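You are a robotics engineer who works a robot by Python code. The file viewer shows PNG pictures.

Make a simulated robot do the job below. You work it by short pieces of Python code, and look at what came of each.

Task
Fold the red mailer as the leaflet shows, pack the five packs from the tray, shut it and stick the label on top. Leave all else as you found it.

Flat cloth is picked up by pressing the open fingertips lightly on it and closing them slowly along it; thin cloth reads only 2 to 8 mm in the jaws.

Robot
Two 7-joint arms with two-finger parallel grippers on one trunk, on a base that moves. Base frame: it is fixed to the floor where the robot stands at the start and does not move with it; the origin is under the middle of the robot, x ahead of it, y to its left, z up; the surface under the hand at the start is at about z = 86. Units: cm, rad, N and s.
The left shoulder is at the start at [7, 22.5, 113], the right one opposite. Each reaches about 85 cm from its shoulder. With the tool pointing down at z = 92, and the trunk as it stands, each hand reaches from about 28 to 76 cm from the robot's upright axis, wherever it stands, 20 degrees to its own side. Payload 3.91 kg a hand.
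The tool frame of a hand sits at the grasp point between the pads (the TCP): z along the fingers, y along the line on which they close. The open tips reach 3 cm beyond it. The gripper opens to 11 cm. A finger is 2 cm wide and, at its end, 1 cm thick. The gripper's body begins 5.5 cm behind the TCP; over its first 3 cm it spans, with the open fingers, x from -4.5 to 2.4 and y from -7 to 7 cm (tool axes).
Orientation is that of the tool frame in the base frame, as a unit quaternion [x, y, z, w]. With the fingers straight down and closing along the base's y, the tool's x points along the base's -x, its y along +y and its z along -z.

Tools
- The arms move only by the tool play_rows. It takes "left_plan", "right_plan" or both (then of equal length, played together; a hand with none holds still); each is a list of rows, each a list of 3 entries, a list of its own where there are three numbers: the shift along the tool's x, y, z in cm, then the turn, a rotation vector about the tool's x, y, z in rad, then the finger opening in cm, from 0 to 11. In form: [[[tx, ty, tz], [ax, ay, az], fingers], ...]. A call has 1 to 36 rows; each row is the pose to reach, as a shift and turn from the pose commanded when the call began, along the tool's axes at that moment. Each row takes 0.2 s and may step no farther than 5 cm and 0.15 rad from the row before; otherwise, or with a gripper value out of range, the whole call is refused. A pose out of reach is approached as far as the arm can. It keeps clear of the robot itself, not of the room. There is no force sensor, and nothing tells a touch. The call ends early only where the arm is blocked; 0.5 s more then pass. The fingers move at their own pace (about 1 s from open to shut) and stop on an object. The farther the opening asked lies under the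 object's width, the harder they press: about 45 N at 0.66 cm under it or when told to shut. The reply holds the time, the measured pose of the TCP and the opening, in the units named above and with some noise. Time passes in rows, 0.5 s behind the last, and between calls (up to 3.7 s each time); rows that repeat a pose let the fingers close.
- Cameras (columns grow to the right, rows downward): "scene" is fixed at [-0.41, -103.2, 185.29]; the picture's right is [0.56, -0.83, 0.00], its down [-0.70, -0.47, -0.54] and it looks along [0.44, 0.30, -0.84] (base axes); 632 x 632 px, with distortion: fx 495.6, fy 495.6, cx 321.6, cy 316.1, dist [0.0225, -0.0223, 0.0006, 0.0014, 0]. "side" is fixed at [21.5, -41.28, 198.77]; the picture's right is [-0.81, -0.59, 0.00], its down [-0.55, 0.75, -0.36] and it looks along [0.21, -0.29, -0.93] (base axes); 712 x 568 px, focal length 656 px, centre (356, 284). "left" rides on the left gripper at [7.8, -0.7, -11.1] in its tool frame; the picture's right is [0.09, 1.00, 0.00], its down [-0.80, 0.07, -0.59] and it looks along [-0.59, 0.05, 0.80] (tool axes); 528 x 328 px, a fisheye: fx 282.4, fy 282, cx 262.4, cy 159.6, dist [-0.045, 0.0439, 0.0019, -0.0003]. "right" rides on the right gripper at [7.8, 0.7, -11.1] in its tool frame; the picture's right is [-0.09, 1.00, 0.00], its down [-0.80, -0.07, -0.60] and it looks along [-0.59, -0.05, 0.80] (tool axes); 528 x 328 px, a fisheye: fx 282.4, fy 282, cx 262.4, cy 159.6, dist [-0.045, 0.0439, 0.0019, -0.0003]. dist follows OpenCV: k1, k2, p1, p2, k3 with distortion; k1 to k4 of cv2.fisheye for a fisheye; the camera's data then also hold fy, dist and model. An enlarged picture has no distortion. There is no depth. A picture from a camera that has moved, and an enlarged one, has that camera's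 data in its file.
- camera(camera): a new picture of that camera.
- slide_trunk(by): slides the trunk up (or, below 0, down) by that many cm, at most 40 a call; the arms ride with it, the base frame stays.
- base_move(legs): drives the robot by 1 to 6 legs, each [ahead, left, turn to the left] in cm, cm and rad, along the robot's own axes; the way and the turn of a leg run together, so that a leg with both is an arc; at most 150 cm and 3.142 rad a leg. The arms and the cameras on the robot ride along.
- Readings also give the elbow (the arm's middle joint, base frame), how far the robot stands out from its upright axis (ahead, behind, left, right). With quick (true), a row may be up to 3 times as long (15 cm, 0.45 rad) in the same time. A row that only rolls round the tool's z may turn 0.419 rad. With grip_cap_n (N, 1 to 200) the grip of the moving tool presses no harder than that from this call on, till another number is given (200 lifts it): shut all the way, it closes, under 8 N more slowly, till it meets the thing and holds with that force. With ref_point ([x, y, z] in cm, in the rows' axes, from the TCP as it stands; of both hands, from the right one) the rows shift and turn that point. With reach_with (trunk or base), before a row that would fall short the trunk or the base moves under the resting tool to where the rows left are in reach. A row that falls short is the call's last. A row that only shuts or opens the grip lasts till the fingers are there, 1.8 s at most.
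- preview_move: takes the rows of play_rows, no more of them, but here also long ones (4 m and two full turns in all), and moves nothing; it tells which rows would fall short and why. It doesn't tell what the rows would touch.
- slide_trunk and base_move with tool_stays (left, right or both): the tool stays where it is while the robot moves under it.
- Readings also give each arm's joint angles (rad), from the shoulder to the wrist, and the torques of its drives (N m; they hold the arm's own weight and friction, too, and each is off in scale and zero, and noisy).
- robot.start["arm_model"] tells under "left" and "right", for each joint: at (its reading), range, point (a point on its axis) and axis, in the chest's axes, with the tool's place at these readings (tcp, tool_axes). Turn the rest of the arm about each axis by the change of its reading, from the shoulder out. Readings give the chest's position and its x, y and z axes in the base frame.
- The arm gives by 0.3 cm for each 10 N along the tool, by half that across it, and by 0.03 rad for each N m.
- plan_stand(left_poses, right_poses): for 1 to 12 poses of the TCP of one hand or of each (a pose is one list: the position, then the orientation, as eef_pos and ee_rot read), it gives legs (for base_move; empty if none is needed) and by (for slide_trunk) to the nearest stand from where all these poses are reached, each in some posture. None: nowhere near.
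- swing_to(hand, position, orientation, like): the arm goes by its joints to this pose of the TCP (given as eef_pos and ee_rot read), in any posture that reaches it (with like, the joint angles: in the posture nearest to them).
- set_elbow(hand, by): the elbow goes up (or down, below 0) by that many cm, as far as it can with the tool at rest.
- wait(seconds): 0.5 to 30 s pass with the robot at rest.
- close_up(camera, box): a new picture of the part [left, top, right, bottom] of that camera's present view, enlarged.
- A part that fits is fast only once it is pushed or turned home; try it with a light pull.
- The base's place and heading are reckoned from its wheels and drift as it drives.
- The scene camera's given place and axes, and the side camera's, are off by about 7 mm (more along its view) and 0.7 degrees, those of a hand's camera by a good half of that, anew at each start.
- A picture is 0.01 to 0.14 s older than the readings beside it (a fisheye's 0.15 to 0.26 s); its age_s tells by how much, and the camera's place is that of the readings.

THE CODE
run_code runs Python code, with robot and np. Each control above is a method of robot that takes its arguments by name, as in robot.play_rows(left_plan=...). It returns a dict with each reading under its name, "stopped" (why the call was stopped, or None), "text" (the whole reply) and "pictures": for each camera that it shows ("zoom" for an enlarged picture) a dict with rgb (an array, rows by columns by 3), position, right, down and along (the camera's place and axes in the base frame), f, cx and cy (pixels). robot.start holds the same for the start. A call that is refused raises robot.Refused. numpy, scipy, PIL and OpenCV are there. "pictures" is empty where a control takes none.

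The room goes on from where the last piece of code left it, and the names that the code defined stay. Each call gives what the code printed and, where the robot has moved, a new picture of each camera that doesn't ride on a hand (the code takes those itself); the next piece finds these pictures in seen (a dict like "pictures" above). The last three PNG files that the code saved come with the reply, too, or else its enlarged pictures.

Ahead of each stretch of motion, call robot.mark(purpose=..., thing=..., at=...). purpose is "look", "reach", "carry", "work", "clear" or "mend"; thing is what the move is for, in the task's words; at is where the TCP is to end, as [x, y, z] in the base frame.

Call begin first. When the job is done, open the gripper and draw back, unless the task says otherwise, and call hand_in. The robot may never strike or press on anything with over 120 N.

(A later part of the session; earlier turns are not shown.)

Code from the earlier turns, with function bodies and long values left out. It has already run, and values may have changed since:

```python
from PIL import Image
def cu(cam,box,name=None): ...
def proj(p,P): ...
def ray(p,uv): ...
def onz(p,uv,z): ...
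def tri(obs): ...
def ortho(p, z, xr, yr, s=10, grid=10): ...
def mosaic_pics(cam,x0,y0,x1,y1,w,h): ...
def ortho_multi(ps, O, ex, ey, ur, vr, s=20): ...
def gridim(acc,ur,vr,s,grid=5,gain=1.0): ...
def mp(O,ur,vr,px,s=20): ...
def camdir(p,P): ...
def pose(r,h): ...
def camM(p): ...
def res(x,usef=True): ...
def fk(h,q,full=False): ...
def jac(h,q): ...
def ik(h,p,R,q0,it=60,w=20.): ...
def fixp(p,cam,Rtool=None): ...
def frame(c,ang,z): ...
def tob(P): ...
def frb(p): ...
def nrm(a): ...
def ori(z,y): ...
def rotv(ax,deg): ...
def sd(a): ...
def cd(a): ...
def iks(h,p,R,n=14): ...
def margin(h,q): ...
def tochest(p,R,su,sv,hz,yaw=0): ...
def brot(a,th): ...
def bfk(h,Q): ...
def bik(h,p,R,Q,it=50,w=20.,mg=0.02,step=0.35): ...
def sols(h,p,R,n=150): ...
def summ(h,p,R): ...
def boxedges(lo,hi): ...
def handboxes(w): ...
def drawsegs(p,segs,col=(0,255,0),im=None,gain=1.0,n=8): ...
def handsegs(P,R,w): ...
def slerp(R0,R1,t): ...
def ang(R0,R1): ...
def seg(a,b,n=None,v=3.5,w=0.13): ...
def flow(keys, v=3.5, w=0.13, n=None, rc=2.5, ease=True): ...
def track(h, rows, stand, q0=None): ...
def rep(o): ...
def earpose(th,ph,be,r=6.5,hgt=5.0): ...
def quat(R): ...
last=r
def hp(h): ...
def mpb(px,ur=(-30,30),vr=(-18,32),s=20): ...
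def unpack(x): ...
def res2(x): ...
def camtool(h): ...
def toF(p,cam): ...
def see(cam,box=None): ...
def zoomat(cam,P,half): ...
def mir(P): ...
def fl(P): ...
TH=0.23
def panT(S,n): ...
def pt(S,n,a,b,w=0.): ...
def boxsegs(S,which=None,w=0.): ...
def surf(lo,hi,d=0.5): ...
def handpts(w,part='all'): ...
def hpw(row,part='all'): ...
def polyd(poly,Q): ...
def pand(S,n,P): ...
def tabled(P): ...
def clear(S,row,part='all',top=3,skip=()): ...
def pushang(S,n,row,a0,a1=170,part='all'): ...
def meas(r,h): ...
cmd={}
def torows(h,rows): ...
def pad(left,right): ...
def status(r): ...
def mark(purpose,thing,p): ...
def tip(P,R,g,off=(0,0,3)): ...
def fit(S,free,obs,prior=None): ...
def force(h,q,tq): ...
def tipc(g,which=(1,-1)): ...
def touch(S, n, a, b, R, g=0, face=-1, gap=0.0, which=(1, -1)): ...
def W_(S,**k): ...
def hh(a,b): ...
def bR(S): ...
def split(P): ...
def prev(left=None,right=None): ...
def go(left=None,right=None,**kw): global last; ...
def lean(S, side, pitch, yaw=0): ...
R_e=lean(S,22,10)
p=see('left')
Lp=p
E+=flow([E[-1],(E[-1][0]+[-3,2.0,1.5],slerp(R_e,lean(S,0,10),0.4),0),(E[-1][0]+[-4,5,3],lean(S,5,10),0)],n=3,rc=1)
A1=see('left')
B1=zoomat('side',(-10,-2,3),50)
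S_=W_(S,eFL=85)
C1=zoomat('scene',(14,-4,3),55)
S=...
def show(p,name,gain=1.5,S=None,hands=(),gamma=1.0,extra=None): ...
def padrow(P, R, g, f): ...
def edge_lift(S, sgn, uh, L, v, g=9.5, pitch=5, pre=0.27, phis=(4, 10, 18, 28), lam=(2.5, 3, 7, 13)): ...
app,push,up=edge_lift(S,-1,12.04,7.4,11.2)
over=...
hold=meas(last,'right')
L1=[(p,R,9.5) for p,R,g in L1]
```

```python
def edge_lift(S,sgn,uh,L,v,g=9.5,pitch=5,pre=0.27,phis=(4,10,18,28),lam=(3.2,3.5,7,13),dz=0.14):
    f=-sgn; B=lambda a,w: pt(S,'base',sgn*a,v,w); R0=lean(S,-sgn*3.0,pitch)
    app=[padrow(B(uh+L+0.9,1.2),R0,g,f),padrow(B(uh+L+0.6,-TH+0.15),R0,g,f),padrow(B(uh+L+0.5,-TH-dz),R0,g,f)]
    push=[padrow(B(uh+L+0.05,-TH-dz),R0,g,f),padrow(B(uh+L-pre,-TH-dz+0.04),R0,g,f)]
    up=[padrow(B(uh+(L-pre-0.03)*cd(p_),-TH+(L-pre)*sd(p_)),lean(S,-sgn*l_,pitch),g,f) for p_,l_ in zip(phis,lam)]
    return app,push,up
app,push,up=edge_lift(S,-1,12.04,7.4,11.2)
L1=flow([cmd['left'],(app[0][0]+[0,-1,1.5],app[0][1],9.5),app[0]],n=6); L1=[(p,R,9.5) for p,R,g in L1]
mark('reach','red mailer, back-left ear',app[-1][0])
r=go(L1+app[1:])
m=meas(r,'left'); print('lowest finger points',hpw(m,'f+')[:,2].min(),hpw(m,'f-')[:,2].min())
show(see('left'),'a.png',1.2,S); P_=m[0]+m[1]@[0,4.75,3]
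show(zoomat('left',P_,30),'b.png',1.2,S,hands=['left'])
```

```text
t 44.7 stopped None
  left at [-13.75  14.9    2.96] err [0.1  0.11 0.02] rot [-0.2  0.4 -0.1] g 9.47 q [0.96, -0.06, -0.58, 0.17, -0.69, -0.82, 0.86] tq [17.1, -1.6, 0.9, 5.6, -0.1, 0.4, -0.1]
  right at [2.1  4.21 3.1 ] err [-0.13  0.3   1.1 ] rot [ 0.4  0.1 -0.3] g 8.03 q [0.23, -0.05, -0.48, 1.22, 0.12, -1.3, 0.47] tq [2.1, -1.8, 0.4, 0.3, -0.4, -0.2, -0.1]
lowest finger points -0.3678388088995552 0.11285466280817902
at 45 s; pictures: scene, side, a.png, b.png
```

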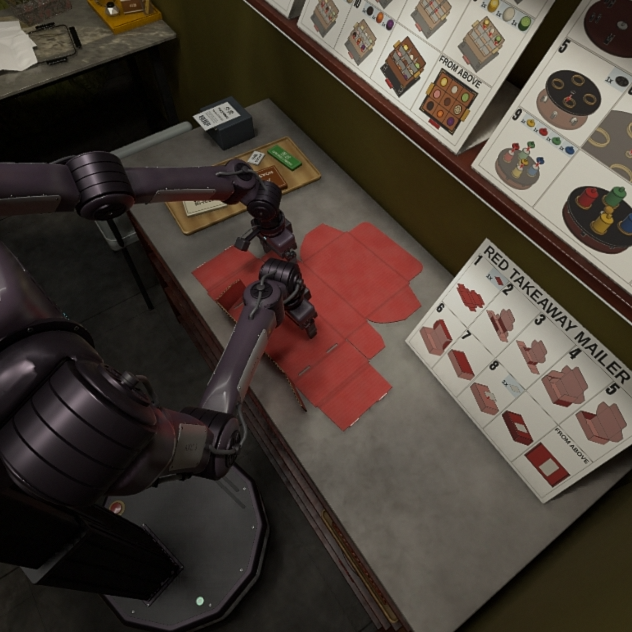

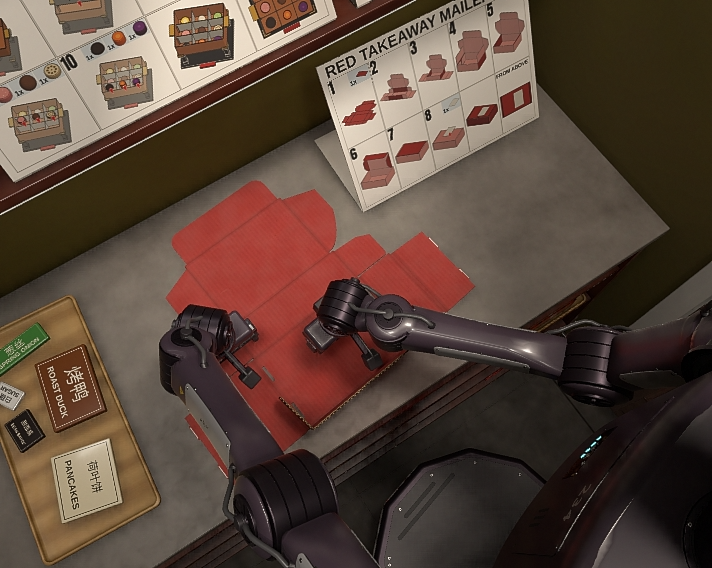

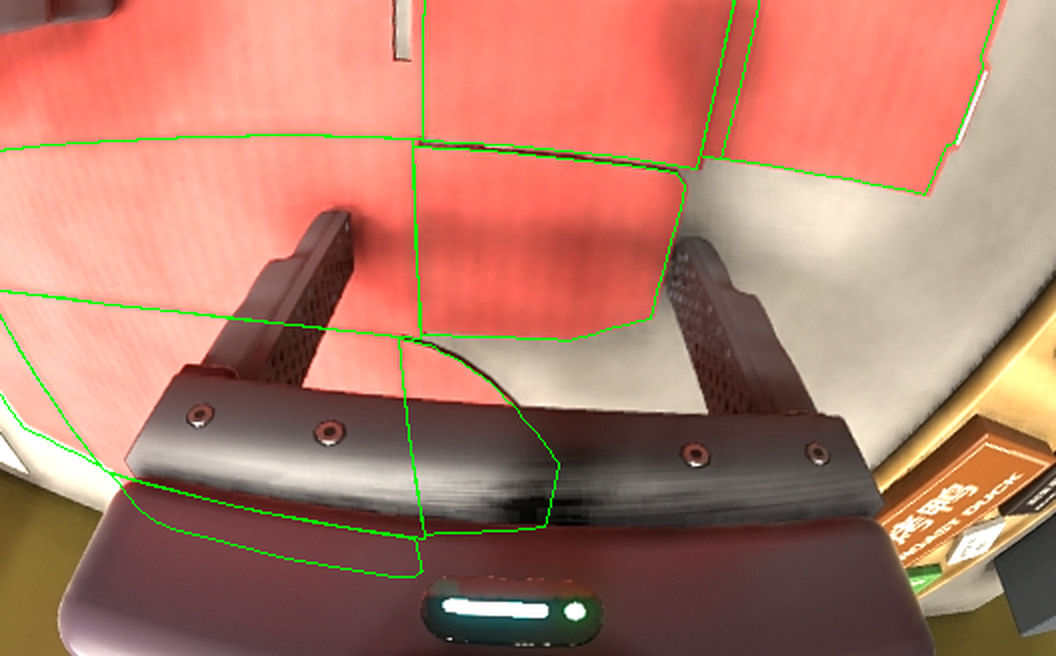

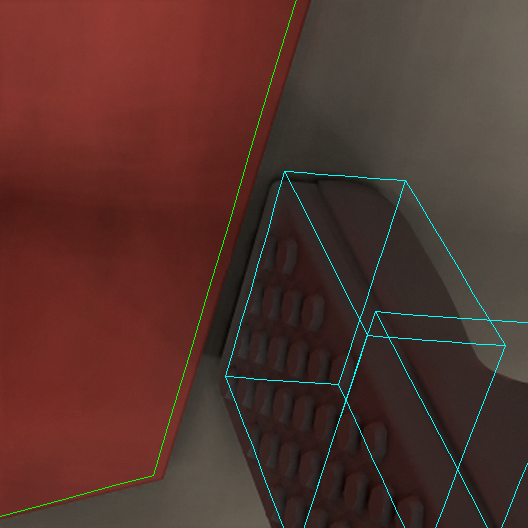

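```python
app,push,up=edge_lift(S,-1,12.04,7.4,11.2,pre=0.02,dz=0.24,lam=(3.5,4,7,13))
push=[push[-1],push[-1]]; push[0]=(push[0][0]+[-0.15,0,-0.03],push[0][1],9.5)
mark('work','red mailer, back-left ear',up[-1][0])
r=go(push+up)
show(see('left'),'a.png',1.2,W_(S,eBL=28))
```

```text
t 47.1 stopped None
  left at [-13.1   14.63   7.19] err [-0.01 -0.01 -0.1 ] rot [-0.1 -0.  -0.1] g 9.47 q [0.84, 0.04, -0.34, 0.48, -0.95, -0.94, 0.96] tq [19.8, -0.7, 1.8, 7.8, -0.1, 0.3, -0.1]
  right at [2.1  4.21 3.1 ] err [-0.13  0.3   1.1 ] rot [ 0.4 -0.  -0.3] g 8.03 q [0.23, -0.04, -0.48, 1.23, 0.12, -1.3, 0.47] tq [2.5, -1.4, 0.0, 0.1, -0.4, -0.1, -0.1]
at 47 s; pictures: scene, side, a.png
```

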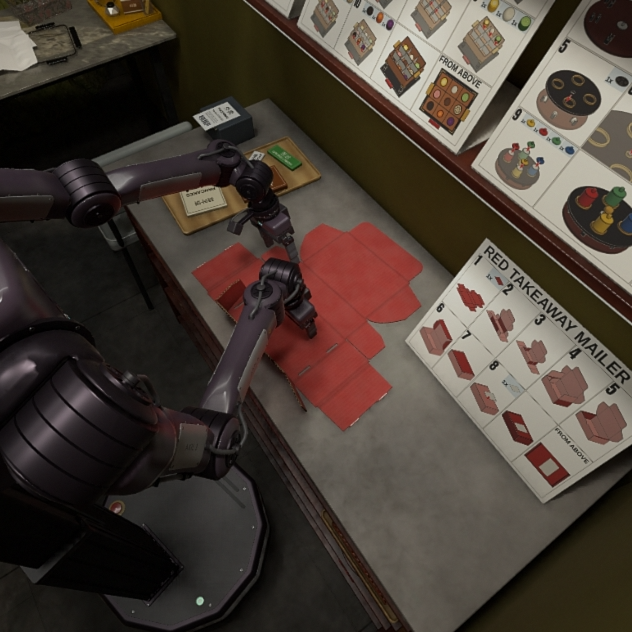

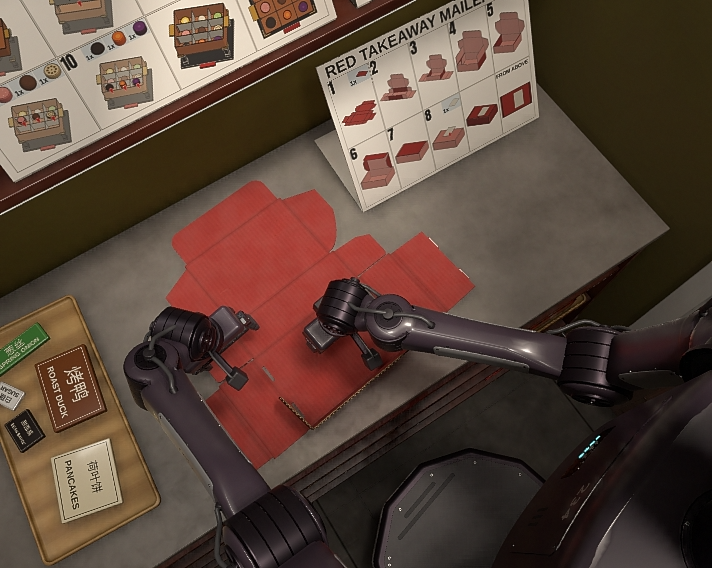

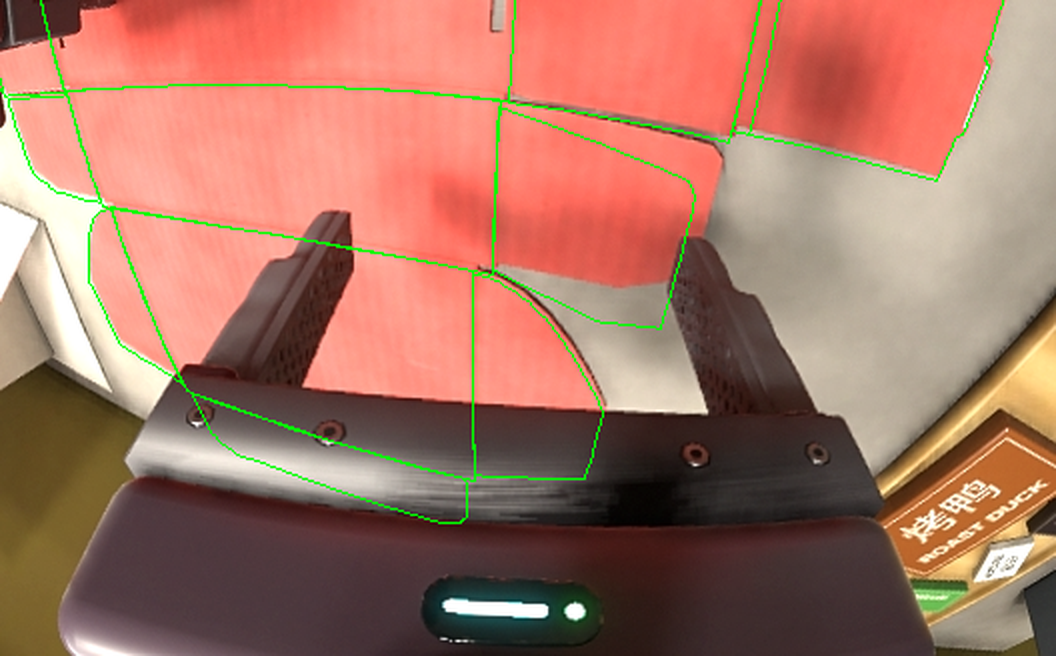

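```python
a=zoomat('left',pt(S,'eBL',-17,10),60); show(a,'a.png',1.1,S)
b=zoomat('scene',pt(S,'eBL',-17,10),25); show(b,'b.png',1.6,S)
print(last['text'])
```

```text
t: 47.1
left_eef_pos: [57.83, -52.19, 93.47]
left_ee_rot: [0.128, 0.984, -0.118, 0.028]
left_gripper_width: 9.47
left_joint angles: [0.845, 0.042, -0.344, 0.475, -0.949, -0.941, 0.955]
left_joint torques: [19.78, -0.71, 1.77, 7.75, -0.08, 0.26, -0.06]
left_elbow: [28.65, -35.45, 124.51]
right_eef_pos: [45.61, -65.98, 89.38]
right_ee_rot: [0.11, 0.99, -0.01, 0.09]
right_gripper_width: 8.03
right_joint angles: [0.232, -0.045, -0.482, 1.227, 0.119, -1.3, 0.468]
right_joint torques: [2.54, -1.39, 0.02, 0.08, -0.45, -0.06, -0.11]
right_elbow: [8.47, -76.35, 114.31]
left joints allow a turn about the tool's z of: [5.585, -2.967]
trunk travel left (down, up): [-92.5, 1.5]
robot x, y, heading: [-4.54, -54.34, -0.121]
stands out: [66.1, 26.5, 29.5, 28.5]
chest position: [-4.41, -54.51, 142.92]
chest axes: [[0.9926, -0.1216, -0.0018], [0.1216, 0.9926, -0.0005], [0.0018, 0.0003, 1.0]]
at 47 s; pictures: a.png, b.png
```

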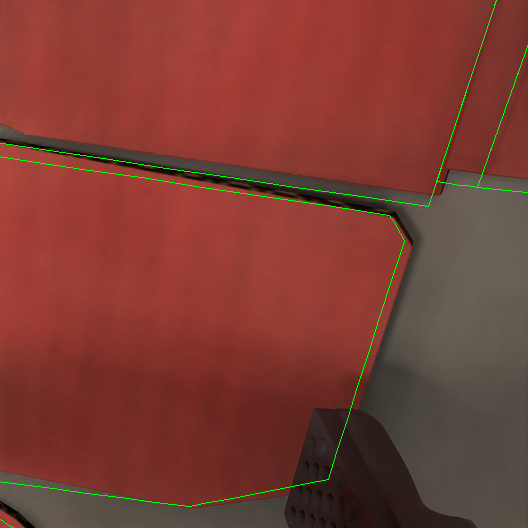

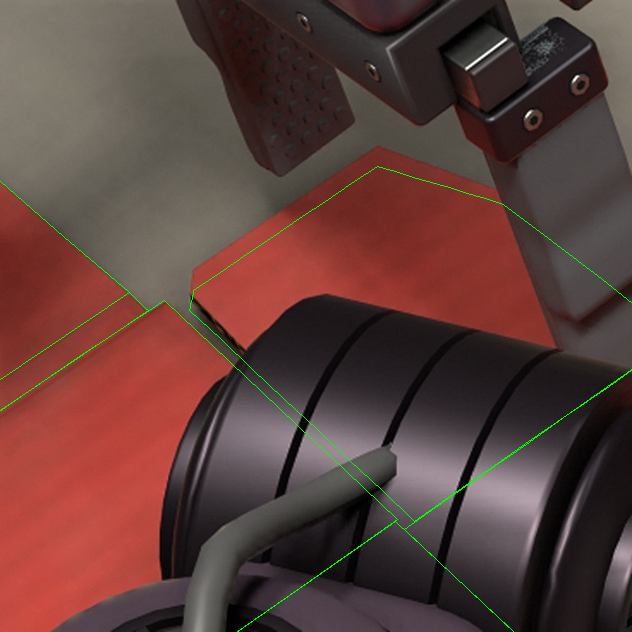

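```python
S=fit(S,['eBL'],[(b,'eBL',(-19.44,13.37),(379,146)),(b,'eBL',(-19.44,8.6),(193,270))]); print(S)
def B_(S,a,v,w): return pt(S,'base',a,v,w)
R0=lean(S,7,10); v_=11.0
app=[padrow(B_(S,-20.1,v_,2.0),lean(S,10,8),9.5,1),padrow(B_(S,-20.2,v_,0.5),R0,9.5,1),padrow(B_(S,-19.9,v_,-0.1),R0,9.5,1)]
push=[padrow(B_(S,-19.4,v_,-0.1),R0,9.5,1),padrow(B_(S,-19.0,v_,-0.05),R0,9.5,1)]
up=[padrow(B_(S,-12.04-r_*cd(p_),v_,-0.55+7.2*sd(p_)),lean(S,l_,10),9.5,1) for p_,r_,l_ in [(9,6.9,8),(16,6.85,10),(24,6.8,14),(33,6.7,19)]]
mark('mend','red mailer, back-left ear',up[-1][0])
r=go(app+push+up,grip_cap_n=4)
show(see('left'),'a.png',1.2,W_(S,eBL=33))
```

```text
res [0.05 0.03]
{'front': 76.61, 'u': 0.04, 'v': 2.07, 'yaw': -7.08, 'eFL': 83.34, 'eFR': -16.21, 'eBL': 5.19}
t 49.4 stopped None
  left at [-12.83  13.88   7.57] err [-0.09 -0.1  -0.29] rot [-0.1  0.1  0.2] g 9.52 q [0.73, 0.1, -0.31, 0.67, -1.02, -0.86, 0.99] tq [19.4, -2.2, 2.5, 7.5, -0.5, 0.8, -0.1]
  right at [2.1  4.22 3.1 ] err [-0.14  0.31  1.1 ] rot [ 0.4 -0.  -0.3] g 8.03 q [0.23, -0.04, -0.48, 1.23, 0.12, -1.3, 0.47] tq [2.4, -1.5, 0.4, 0.2, -0.3, -0.1, -0.1]
at 50 s; pictures: scene, side, a.png
```

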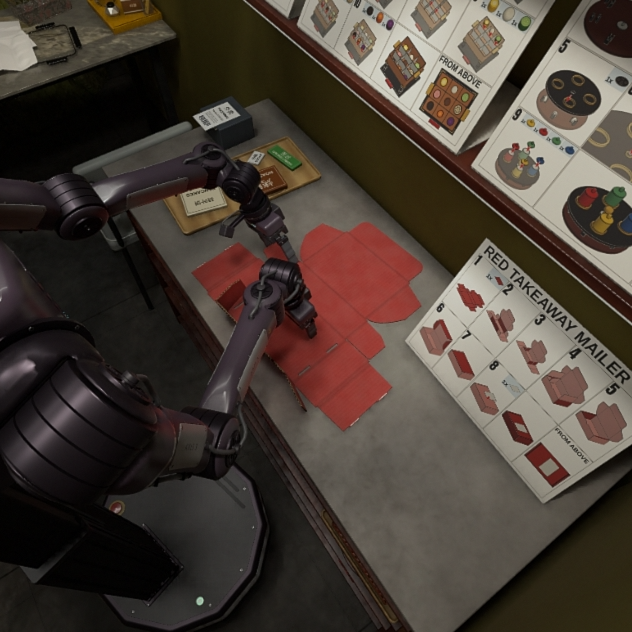

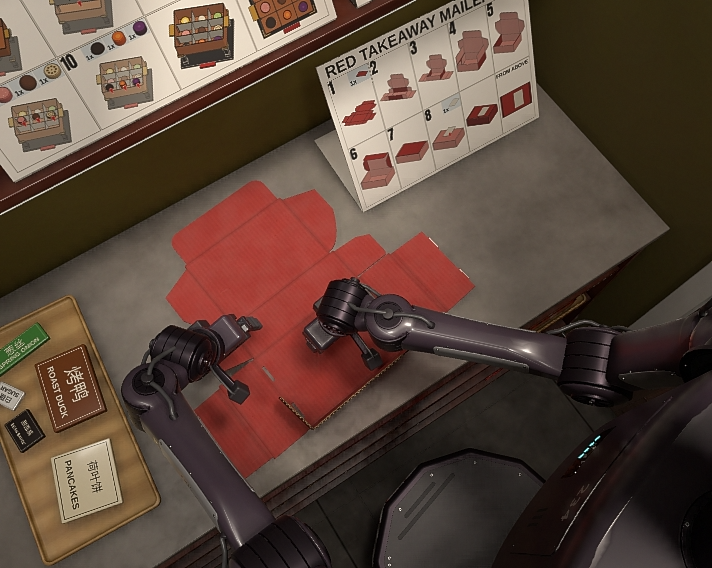

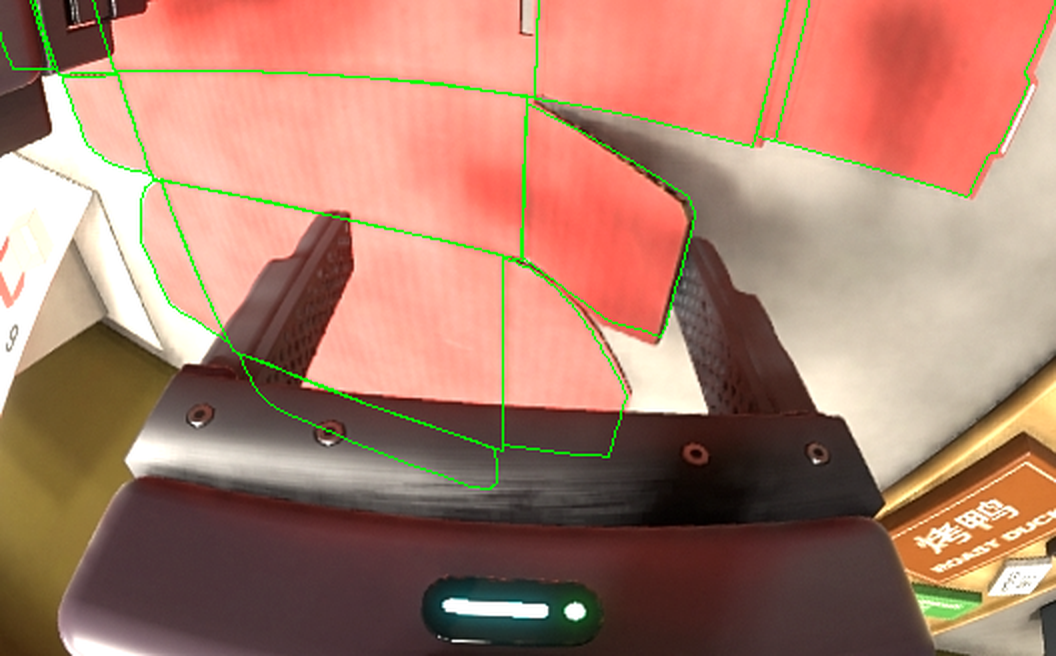

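```python
spec=[(48,6.4,24,9.5),(64,6.0,28,8.5),(82,5.8,31,7.5),(100,5.8,33,6.5),(118,5.8,34,6),(135,5.8,35,5.5),(150,5.8,35,5),(161,5.8,35,5),(169,5.8,35,5)]
over=[touch(W_(S,eBL=a),'eBL',-(12.04+r_),11.2,lean(S,l_,10),g_,which=(1,)) for a,r_,l_,g_ in spec]
back=[touch(W_(S,eBL=a),'eBL',-(12.04+r_),11.2,lean(S,l_,10),5,which=(1,)) for a,r_,l_ in [(155,5.9,34),(130,6.1,30),(105,6.3,24),(80,6.6,18)]]
back+=[(back[-1][0]+[-0.3,-0.5,2.5],lean(S,13,10),5)]
print([hh(r_,meas(last,'right')) for r_ in over+back])
mark('work','red mailer, back-left ear',over[-1][0])
r=go(over+[over[-1]]+back,grip_cap_n=200)
S['eBL']=85
A1=see('left'); show(A1,'a.png',1.2,S); C1=zoomat('scene',pt(S,'eBL',-17,10),30); show(C1,'b.png',1.5,S)
```

```text
[5.9, 6.0, 5.9, 5.5, 4.5, 3.6, 3.0, 2.6, 2.4, 2.6, 3.3, 4.3, 5.6, 5.3]
t 53.8 stopped None
  left at [-10.66  13.44  12.66] err [ 0.12 -0.06  0.16] rot [ 0.2 -0.2 -0.5] g 5.03 q [0.69, 0.06, -0.26, 0.9, -1.13, -1.09, 1.17] tq [19.1, -1.6, 2.3, 8.1, 0.1, 0.1, 0.0]
  right at [2.1  4.22 3.1 ] err [-0.14  0.31  1.1 ] rot [ 0.4  0.1 -0.3] g 8.03 q [0.23, -0.04, -0.48, 1.23, 0.12, -1.3, 0.47] tq [2.4, -1.8, 0.2, -0.1, -0.4, -0.1, -0.1]
at 54 s; pictures: scene, side, a.png, b.png
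```

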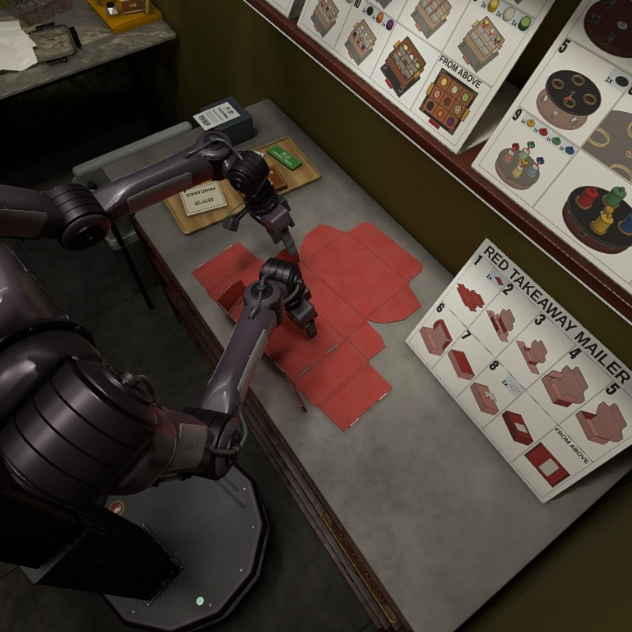

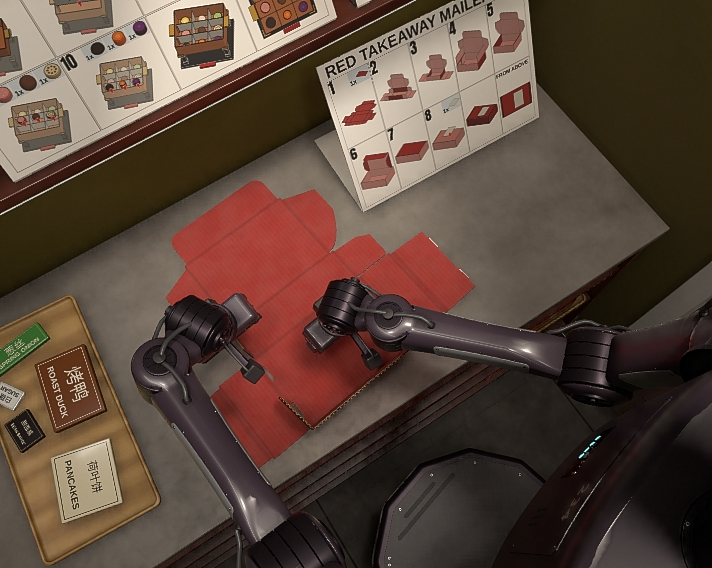

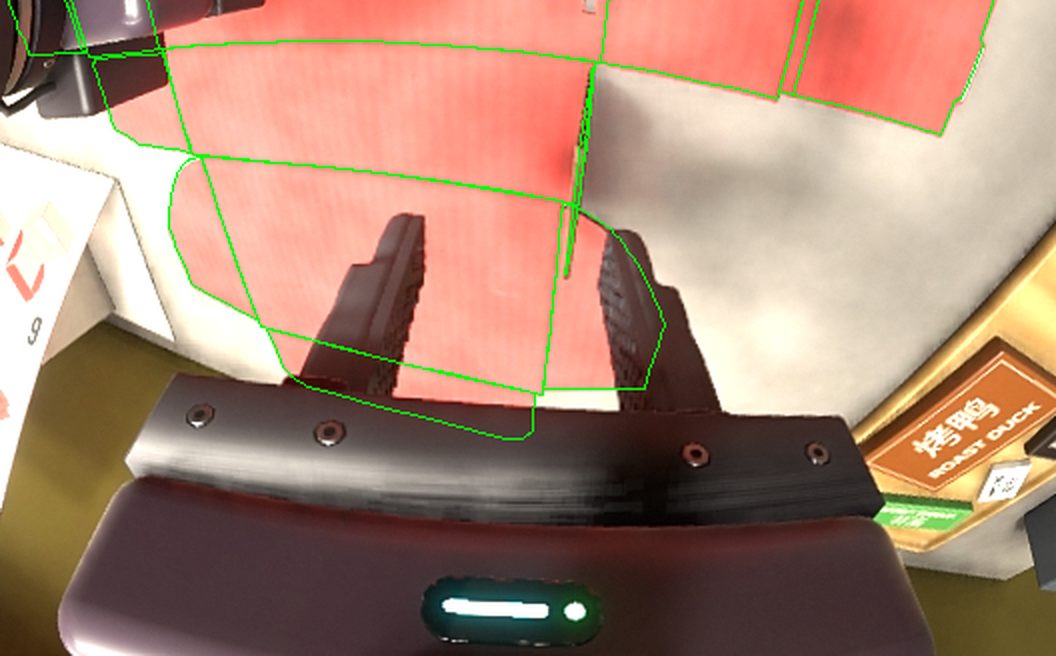

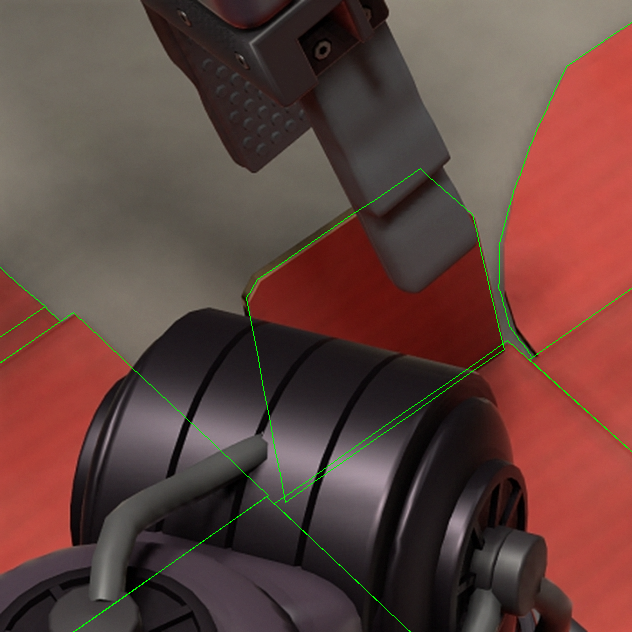

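```python
R_hold=lean(S,0,10); Ph=pt(S,'base',-1.8,2.3)
R_er=lean(S,-22,10)
ER=[touch(W_(S,eFR=a),'eFR',12.04+5.8,-(7.95+(2.2 if a<20 else 1.7)),R_er) for a in (-16,5,28,50,72,94,114,132,147,159,168)]
n=13
Rr=flow([cmd['right'],(cmd['right'][0]+[1,0,4],cmd['right'][1],6),(pt(S,'base',13,-2,12.5),lean(S,-10,10),0),(pt(S,'base',19,-12.5,12.5),R_er,0),(ER[0][0]+[-0.2,-1.6,0.3],R_er,0)],n=n,rc=2)
Rr=[(p,R,8 if i<1 else 0) for i,(p,R,g) in enumerate(Rr)]
Lr=flow([cmd['left'],(pt(S,'base',-9,7,13.2),lean(S,5,10),8),(Ph+[-1.5,0.5,10],R_hold,8),(Ph+[0,0,3.7],R_hold,8)],n=n-2,rc=2); Lr+=seg(Lr[-1],(Ph+[0,0,2.1],R_hold,8),2); Lr=[(p,R,8) for p,R,g in Lr]
for a,b in zip(Lr,Rr): print(clear(S,a,top=1),clear(S,b,top=1),hh(a,b))
print([hh(e,Lr[-1]) for e in ER])
prev(Lr,Rr+ER[1:])
```

```text
[('eBL', 2.4)] [('base', 1.06)] 4.2
[('eBL', 2.34)] [('base', 3.12)] 3.2
[('eBL', 2.47)] [('base', 4.62)] 2.5
[('eBL', 2.34)] [('base', 6.12)] 3.0
[('eBL', 2.95)] [('base', 7.68)] 3.9
[('eBL', 4.23)] [('wR', 9.01)] 5.0
[('eBL', 5.46)] [('front', 5.06)] 6.3
[('base', 5.12)] [('eFR', 3.73)] 8.9
[('base', 3.48)] [('eFR', 3.24)] 12.2
[('base', 1.93)] [('eFR', 3.13)] 14.1
[('base', 0.57)] [('eFR', 1.02)] 14.2
[('base', 0.0)] [('eFR', 0.47)] 13.8
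[('table', -0.8)] [('eFR', 0.81)] 13.7
[12.5, 11.7, 10.4, 8.9, 6.9, 4.7, 3.2, 2.3, 2.2, 1.8, 2.1]
23 rows: every row is in reach
at 54 s; pictures: scene, side
```

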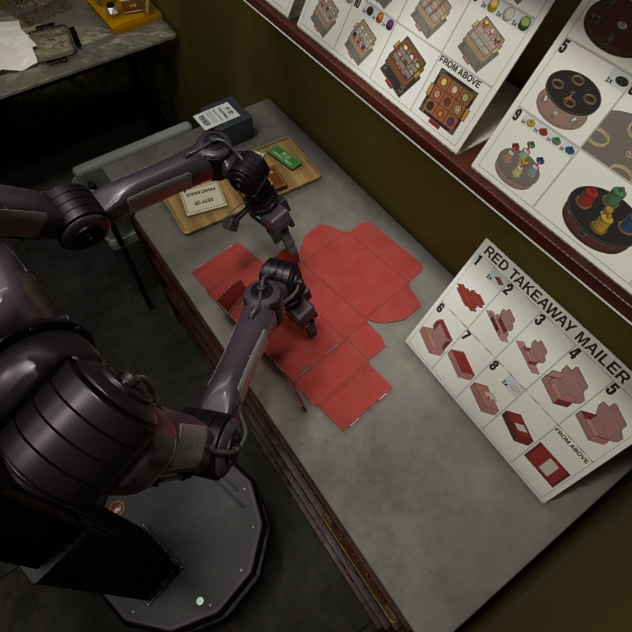

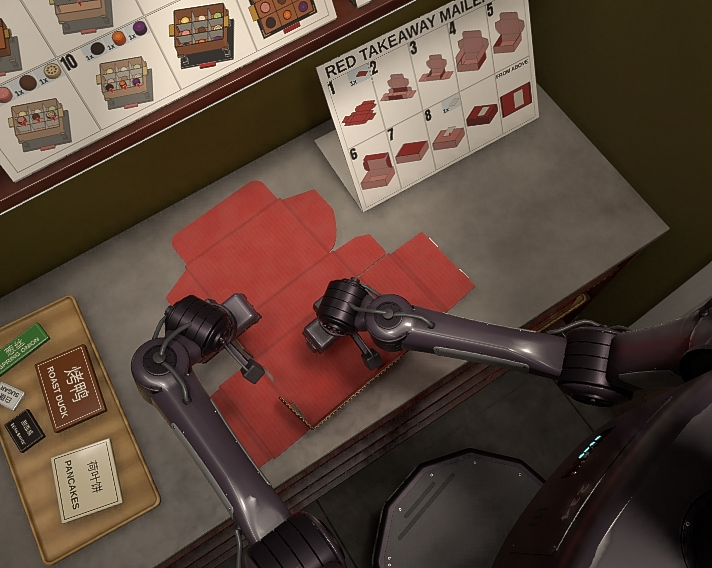

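```python
Rr=flow([cmd['right'],(cmd['right'][0]+[1,0,4],cmd['right'][1],6),(pt(S,'base',13,-2,12.5),lean(S,-10,10),0),(pt(S,'base',19,-13.8,12.5),R_er,0),(ER[0][0]+[-0.2,-2.0,0.3],R_er,0)],n=n,rc=2)
Rr=[(p,R,8 if i<1 else 0) for i,(p,R,g) in enumerate(Rr)]
print([clear(S,b,top=1)[0][1] for b in Rr])
mark('work','red mailer, front-right ear',ER[-1][0])
r=go(Lr,Rr+ER)
E=[touch(W_(S,eFR=a),'eFR',12.04+5.8,-(7.95+1.7),R_er) for a in (150,122,95)]
S['eFR']=85
app,push,up=edge_lift(S,1,12.04,7.4,11.0)
E+=flow([E[-1],(E[-1][0]+[3,2.5,1.0],lean(S,-14,8),0),(pt(S,'base',16.5,6,6.5),lean(S,-6,6),9.5),app[0]],n=7,rc=1.5)
E=[(p,R,0 if i<5 else 9.5) for i,(p,R,g) in enumerate(E)]
print([clear(S,b,top=1) for b in E[3:]],[hh(b,cmd['left']) for b in E])
prev(None,E+app[1:]+push+up)
```

```text
[1.15, 3.19, 4.72, 6.27, 7.88, 9.11, 4.55, 3.4, 3.35, 3.48, 1.64, 1.08, 1.2]
t 61.3 stopped None
  left at [-1.2   4.55  3.04] err [ 0.26 -0.03  0.94] rot [ 0.1 -0.  -0.1] g 8.02 q [0.56, -0.0, -0.81, 0.94, -0.7, -1.11, 1.29] tq [7.4, -2.6, 0.5, 2.0, 0.6, 1.2, -0.1]
  right at [ 6.96 -5.39  4.89] err [ 0.02 -0.1   0.04] rot [-0.2  0.1 -0. ] g 0.0 q [0.22, 0.62, -0.74, 1.64, -0.87, -0.64, 1.77] tq [8.3, 0.9, 4.0, 5.6, 0.5, 0.4, 0.0]
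[[('eFR', 0.24)], [('eFR', 1.7)], [('iR', 2.46)], [('iR', 2.7)], [('iR', 2.46)], [('iR', 1.92)], [('table', 1.38)]] [2.2, 2.7, 4.6, 5.2, 5.7, 5.0, 5.1, 4.8, 5.1, 5.9]
18 rows: every row is in reach
at 61 s; pictures: scene, side
```

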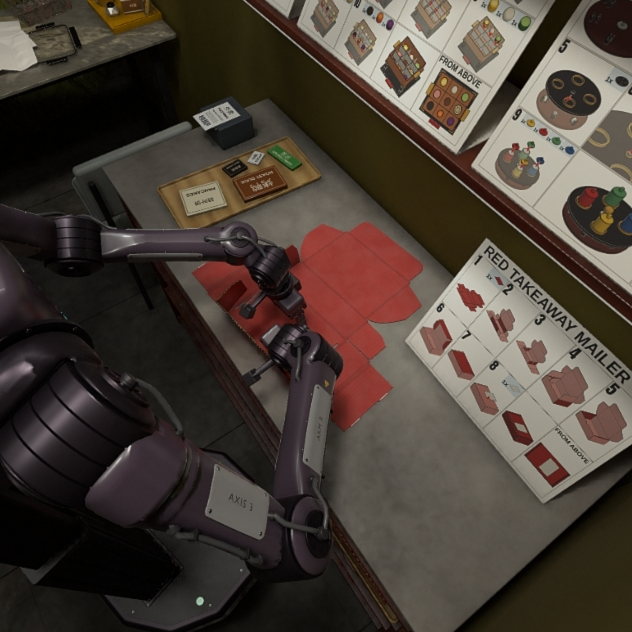

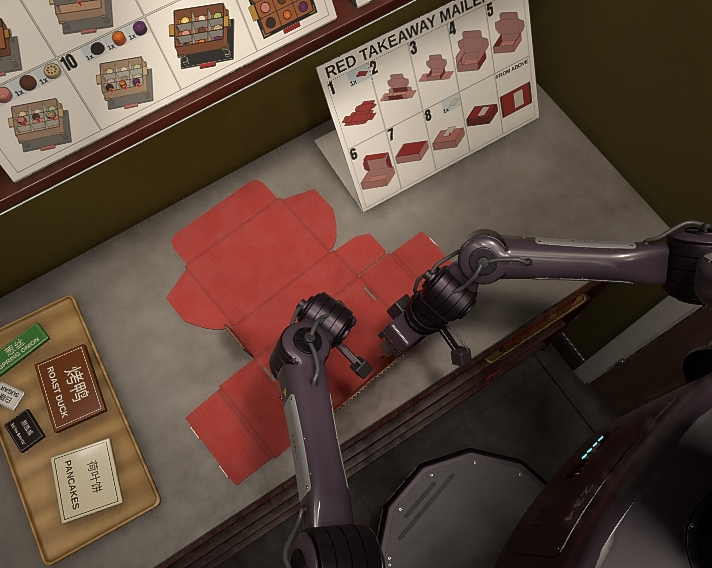

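```python
app,push,up=edge_lift(S,1,12.04,7.4,11.0,dz=0.16)
app[-1]=(app[-1][0]+[0.1,0,0],app[-1][1],9.5); app[-2]=(app[-2][0]+[0.15,0,0],app[-2][1],9.5)
mark('reach','red mailer, back-right ear',app[-1][0])
r=go(None,E+app[1:])
m=meas(r,'right'); print('lowest finger points',hpw(m,'f-')[:,2].min(),hpw(m,'f+')[:,2].min())
show(see('right'),'a.png',1.1,S); P_=m[0]+m[1]@[0,-4.75,3]
show(zoomat('right',P_,30),'b.png',1.2,S,hands=['right'])
show(zoomat('scene',P_,18),'c.png',1.5,S,hands=['right'])
```

```text
t 63.9 stopped None
  left at [-1.2   4.55  3.04] err [ 0.26 -0.03  0.94] rot [ 0.1 -0.  -0.1] g 8.02 q [0.56, 0.0, -0.81, 0.96, -0.7, -1.11, 1.3] tq [7.6, -2.3, 0.2, 1.4, 0.5, 1.3, -0.0]
  right at [16.77 10.79  3.08] err [ 0.08 -0.02  0.16] rot [ 0.2 -0.3  0.4] g 9.57 q [0.79, 0.32, -0.84, 0.72, -1.04, -0.7, 1.56] tq [13.0, -0.5, 3.1, 3.5, 0.2, 0.4, 0.0]
lowest finger points -0.2631103700491484 0.23469252408215757
at 64 s; pictures: scene, side, a.png, b.png, c.png
```

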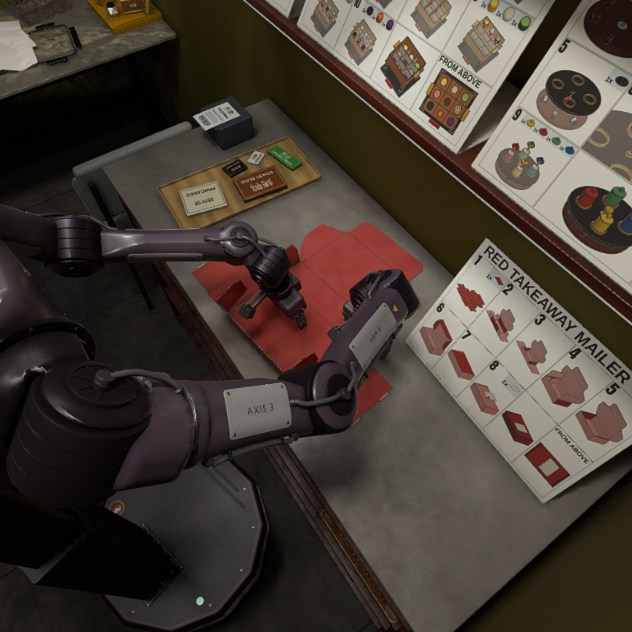

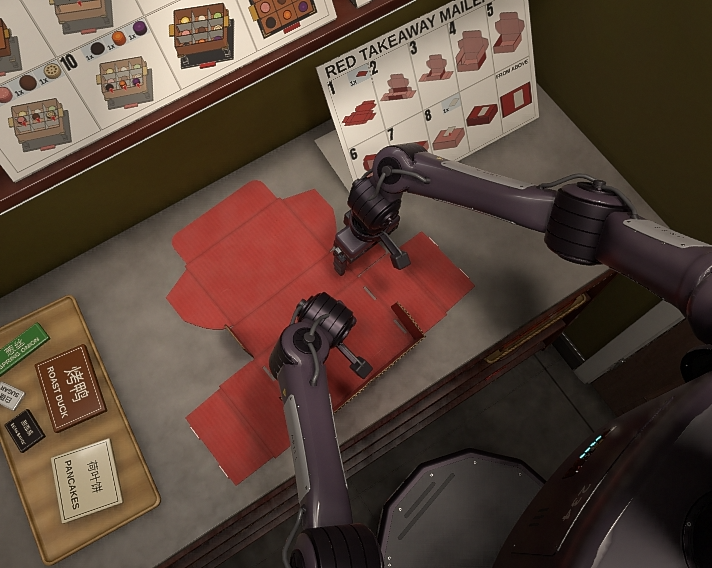

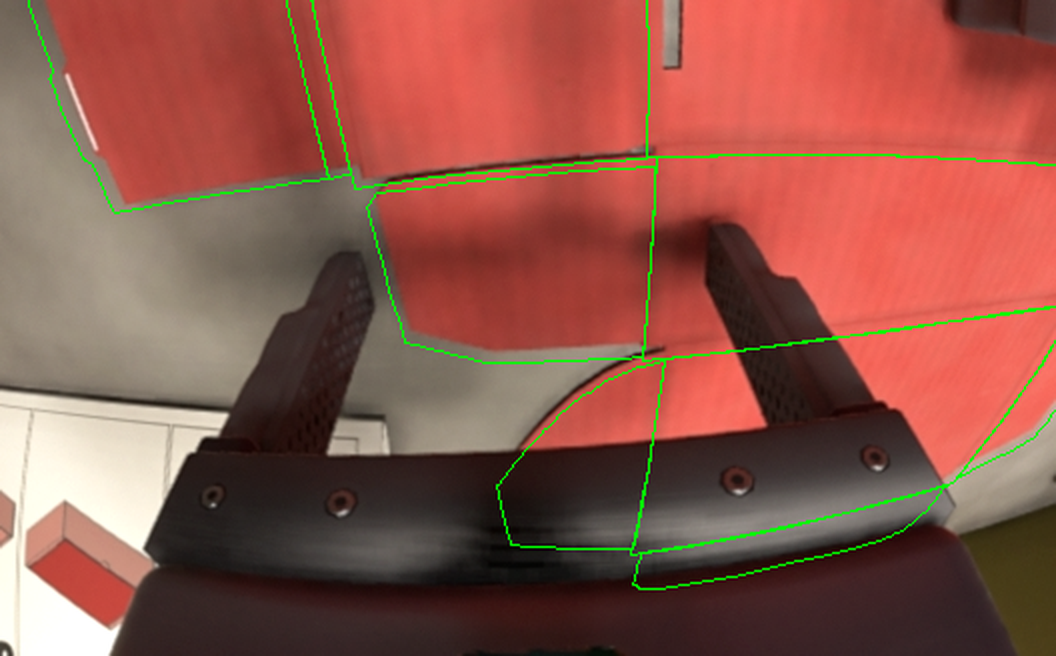

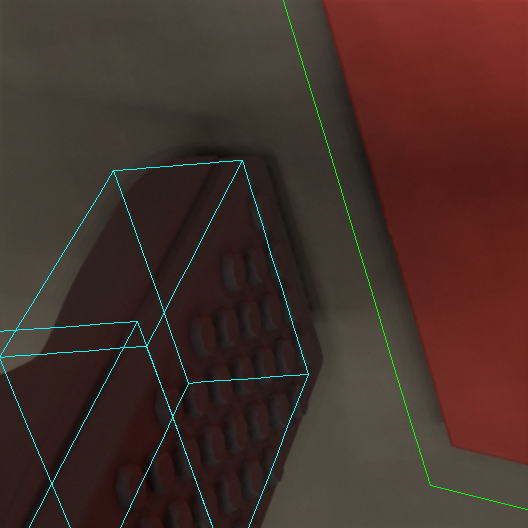

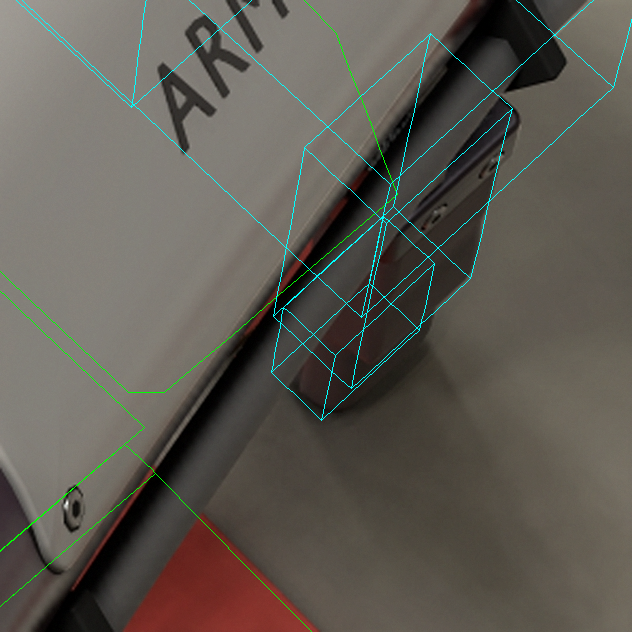

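```python
v_=11.0; R0=lean(S,-3,5)
push=[padrow(B_(S,19.45,v_,-TH-0.10),R0,9.5,-1),padrow(B_(S,19.0,v_,-TH-0.08),R0,9.5,-1),padrow(B_(S,18.88,v_,-TH+0.05),R0,9.5,-1)]
up=[padrow(B_(S,12.04+r_*cd(p_),v_,-TH+7.1*sd(p_)),lean(S,-l_,pi_),9.5,-1) for p_,r_,l_,pi_ in [(4,6.8,3.5,5),(10,6.75,6,5),(17,6.7,10,6),(25,6.65,15,7),(33,6.6,20,8)]]
mark('work','red mailer, back-right ear',up[-1][0])
r=go(None,push+up,grip_cap_n=6)
show(see('right'),'a.png',1.1,W_(S,eBR=33))
```

```text
t 66.0 stopped None
  left at [-1.19  4.56  3.04] err [ 0.27 -0.02  0.94] rot [ 0.2 -0.1 -0.1] g 8.02 q [0.56, 0.0, -0.8, 0.95, -0.7, -1.11, 1.3] tq [7.0, -3.6, 0.2, 2.3, 0.5, 1.3, -0.0]
  right at [15.94 10.69  8.39] err [0.59 0.06 0.22] rot [-0.1 -1.1 -0. ] g 9.61 q [0.68, 0.47, -0.66, 1.0, -1.14, -0.51, 1.6] tq [12.8, -2.7, 3.9, 6.7, 0.4, 1.9, 0.1]
at 66 s; pictures: scene, side, a.png
```

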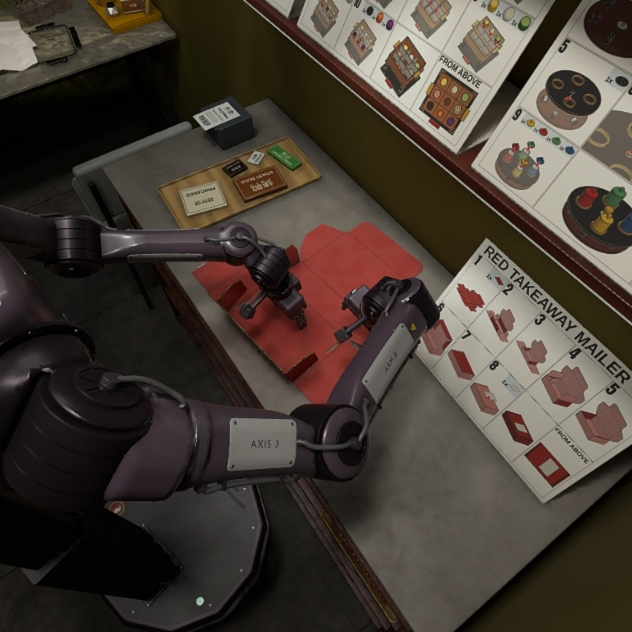

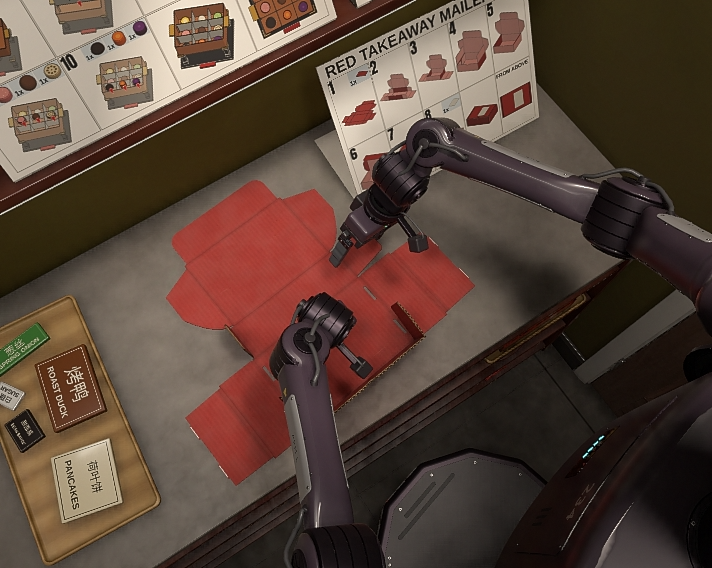

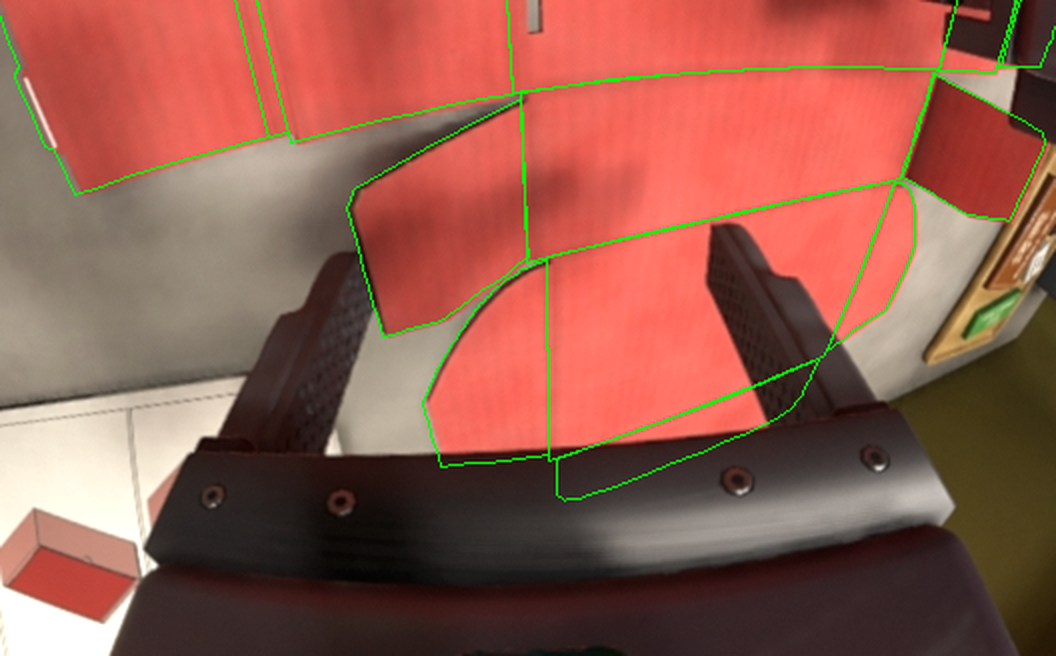

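```python
spec=[(43,6.65,25,9.5,11.0),(54,6.4,29,9,11.1),(68,6.0,31,8,11.3),(84,5.8,32,7,11.6),(101,5.8,33,6.5,11.8),(118,5.8,34,6,12),(135,5.8,35,5.5,12),(150,5.8,35,5,12),(161,5.8,35,5,12),(169,5.8,35,5,12)]
over=[touch(W_(S,eBR=a),'eBR',12.04+r_,v_,lean(S,-l_,8),g_,which=(-1,)) for a,r_,l_,g_,v_ in spec]
back=[touch(W_(S,eBR=a),'eBR',12.04+r_,v_,lean(S,-l_,p_),g_,which=(-1,)) for a,r_,l_,p_,g_,v_ in [(156,5.8,33,8,5,12),(138,5.7,27,7,5,12.1),(118,5.6,20,6,5,12.3),(98,5.5,13,5,4.5,12.5)]]
def pinch(S,n,a,b,R,g): return (pt(S,n,a,b,-TH/2)-R@[0,0,3.],R,g)
S['eBR']=85
R_g=lean(S,-4,3)
back+=[pinch(S,'eBR',12.04+5.15,12.8,slerp(back[-1][1],R_g,0.6),4),pinch(S,'eBR',12.04+5.15,12.8,R_g,4)]
print([hh(r_,meas(last,'left')) for r_ in over+back])
mark('work','red mailer, back-right ear',over[-1][0])
r=go(None,over+[over[-1]]+back,grip_cap_n=200)
A1=see('right'); show(A1,'a.png',1.1,S); B1=see('side',[300,215,450,365]); show(B1,'b.png',1.4,S); C1=see('scene',[210,230,350,390]); show(C1,'c.png',1.5,S)
```

```text
[6.0, 6.0, 6.2, 6.4, 5.9, 5.2, 4.4, 3.9, 3.6, 3.5, 3.6, 4.1, 4.7, 5.3, 6.8, 6.6]
t 69.8 stopped None
  left at [-1.17  4.63  3.22] err [0.29 0.06 1.12] rot [ 0.2  0.1 -0.1] g 8.02 q [0.56, 0.0, -0.81, 0.95, -0.7, -1.11, 1.3] tq [7.2, -1.7, 0.5, 1.8, 0.4, 1.1, -0.1]
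  right at [14.2  13.06  7.95] err [-0.01  0.01 -0.06] rot [-0.1 -0.2  0.1] g 3.96 q [0.92, 0.26, -0.83, 0.64, -1.18, -0.7, 1.66] tq [15.2, -0.4, 3.6, 4.8, 0.2, -0.1, 0.1]
at 70 s; pictures: scene, side, a.png, b.png, c.png
```

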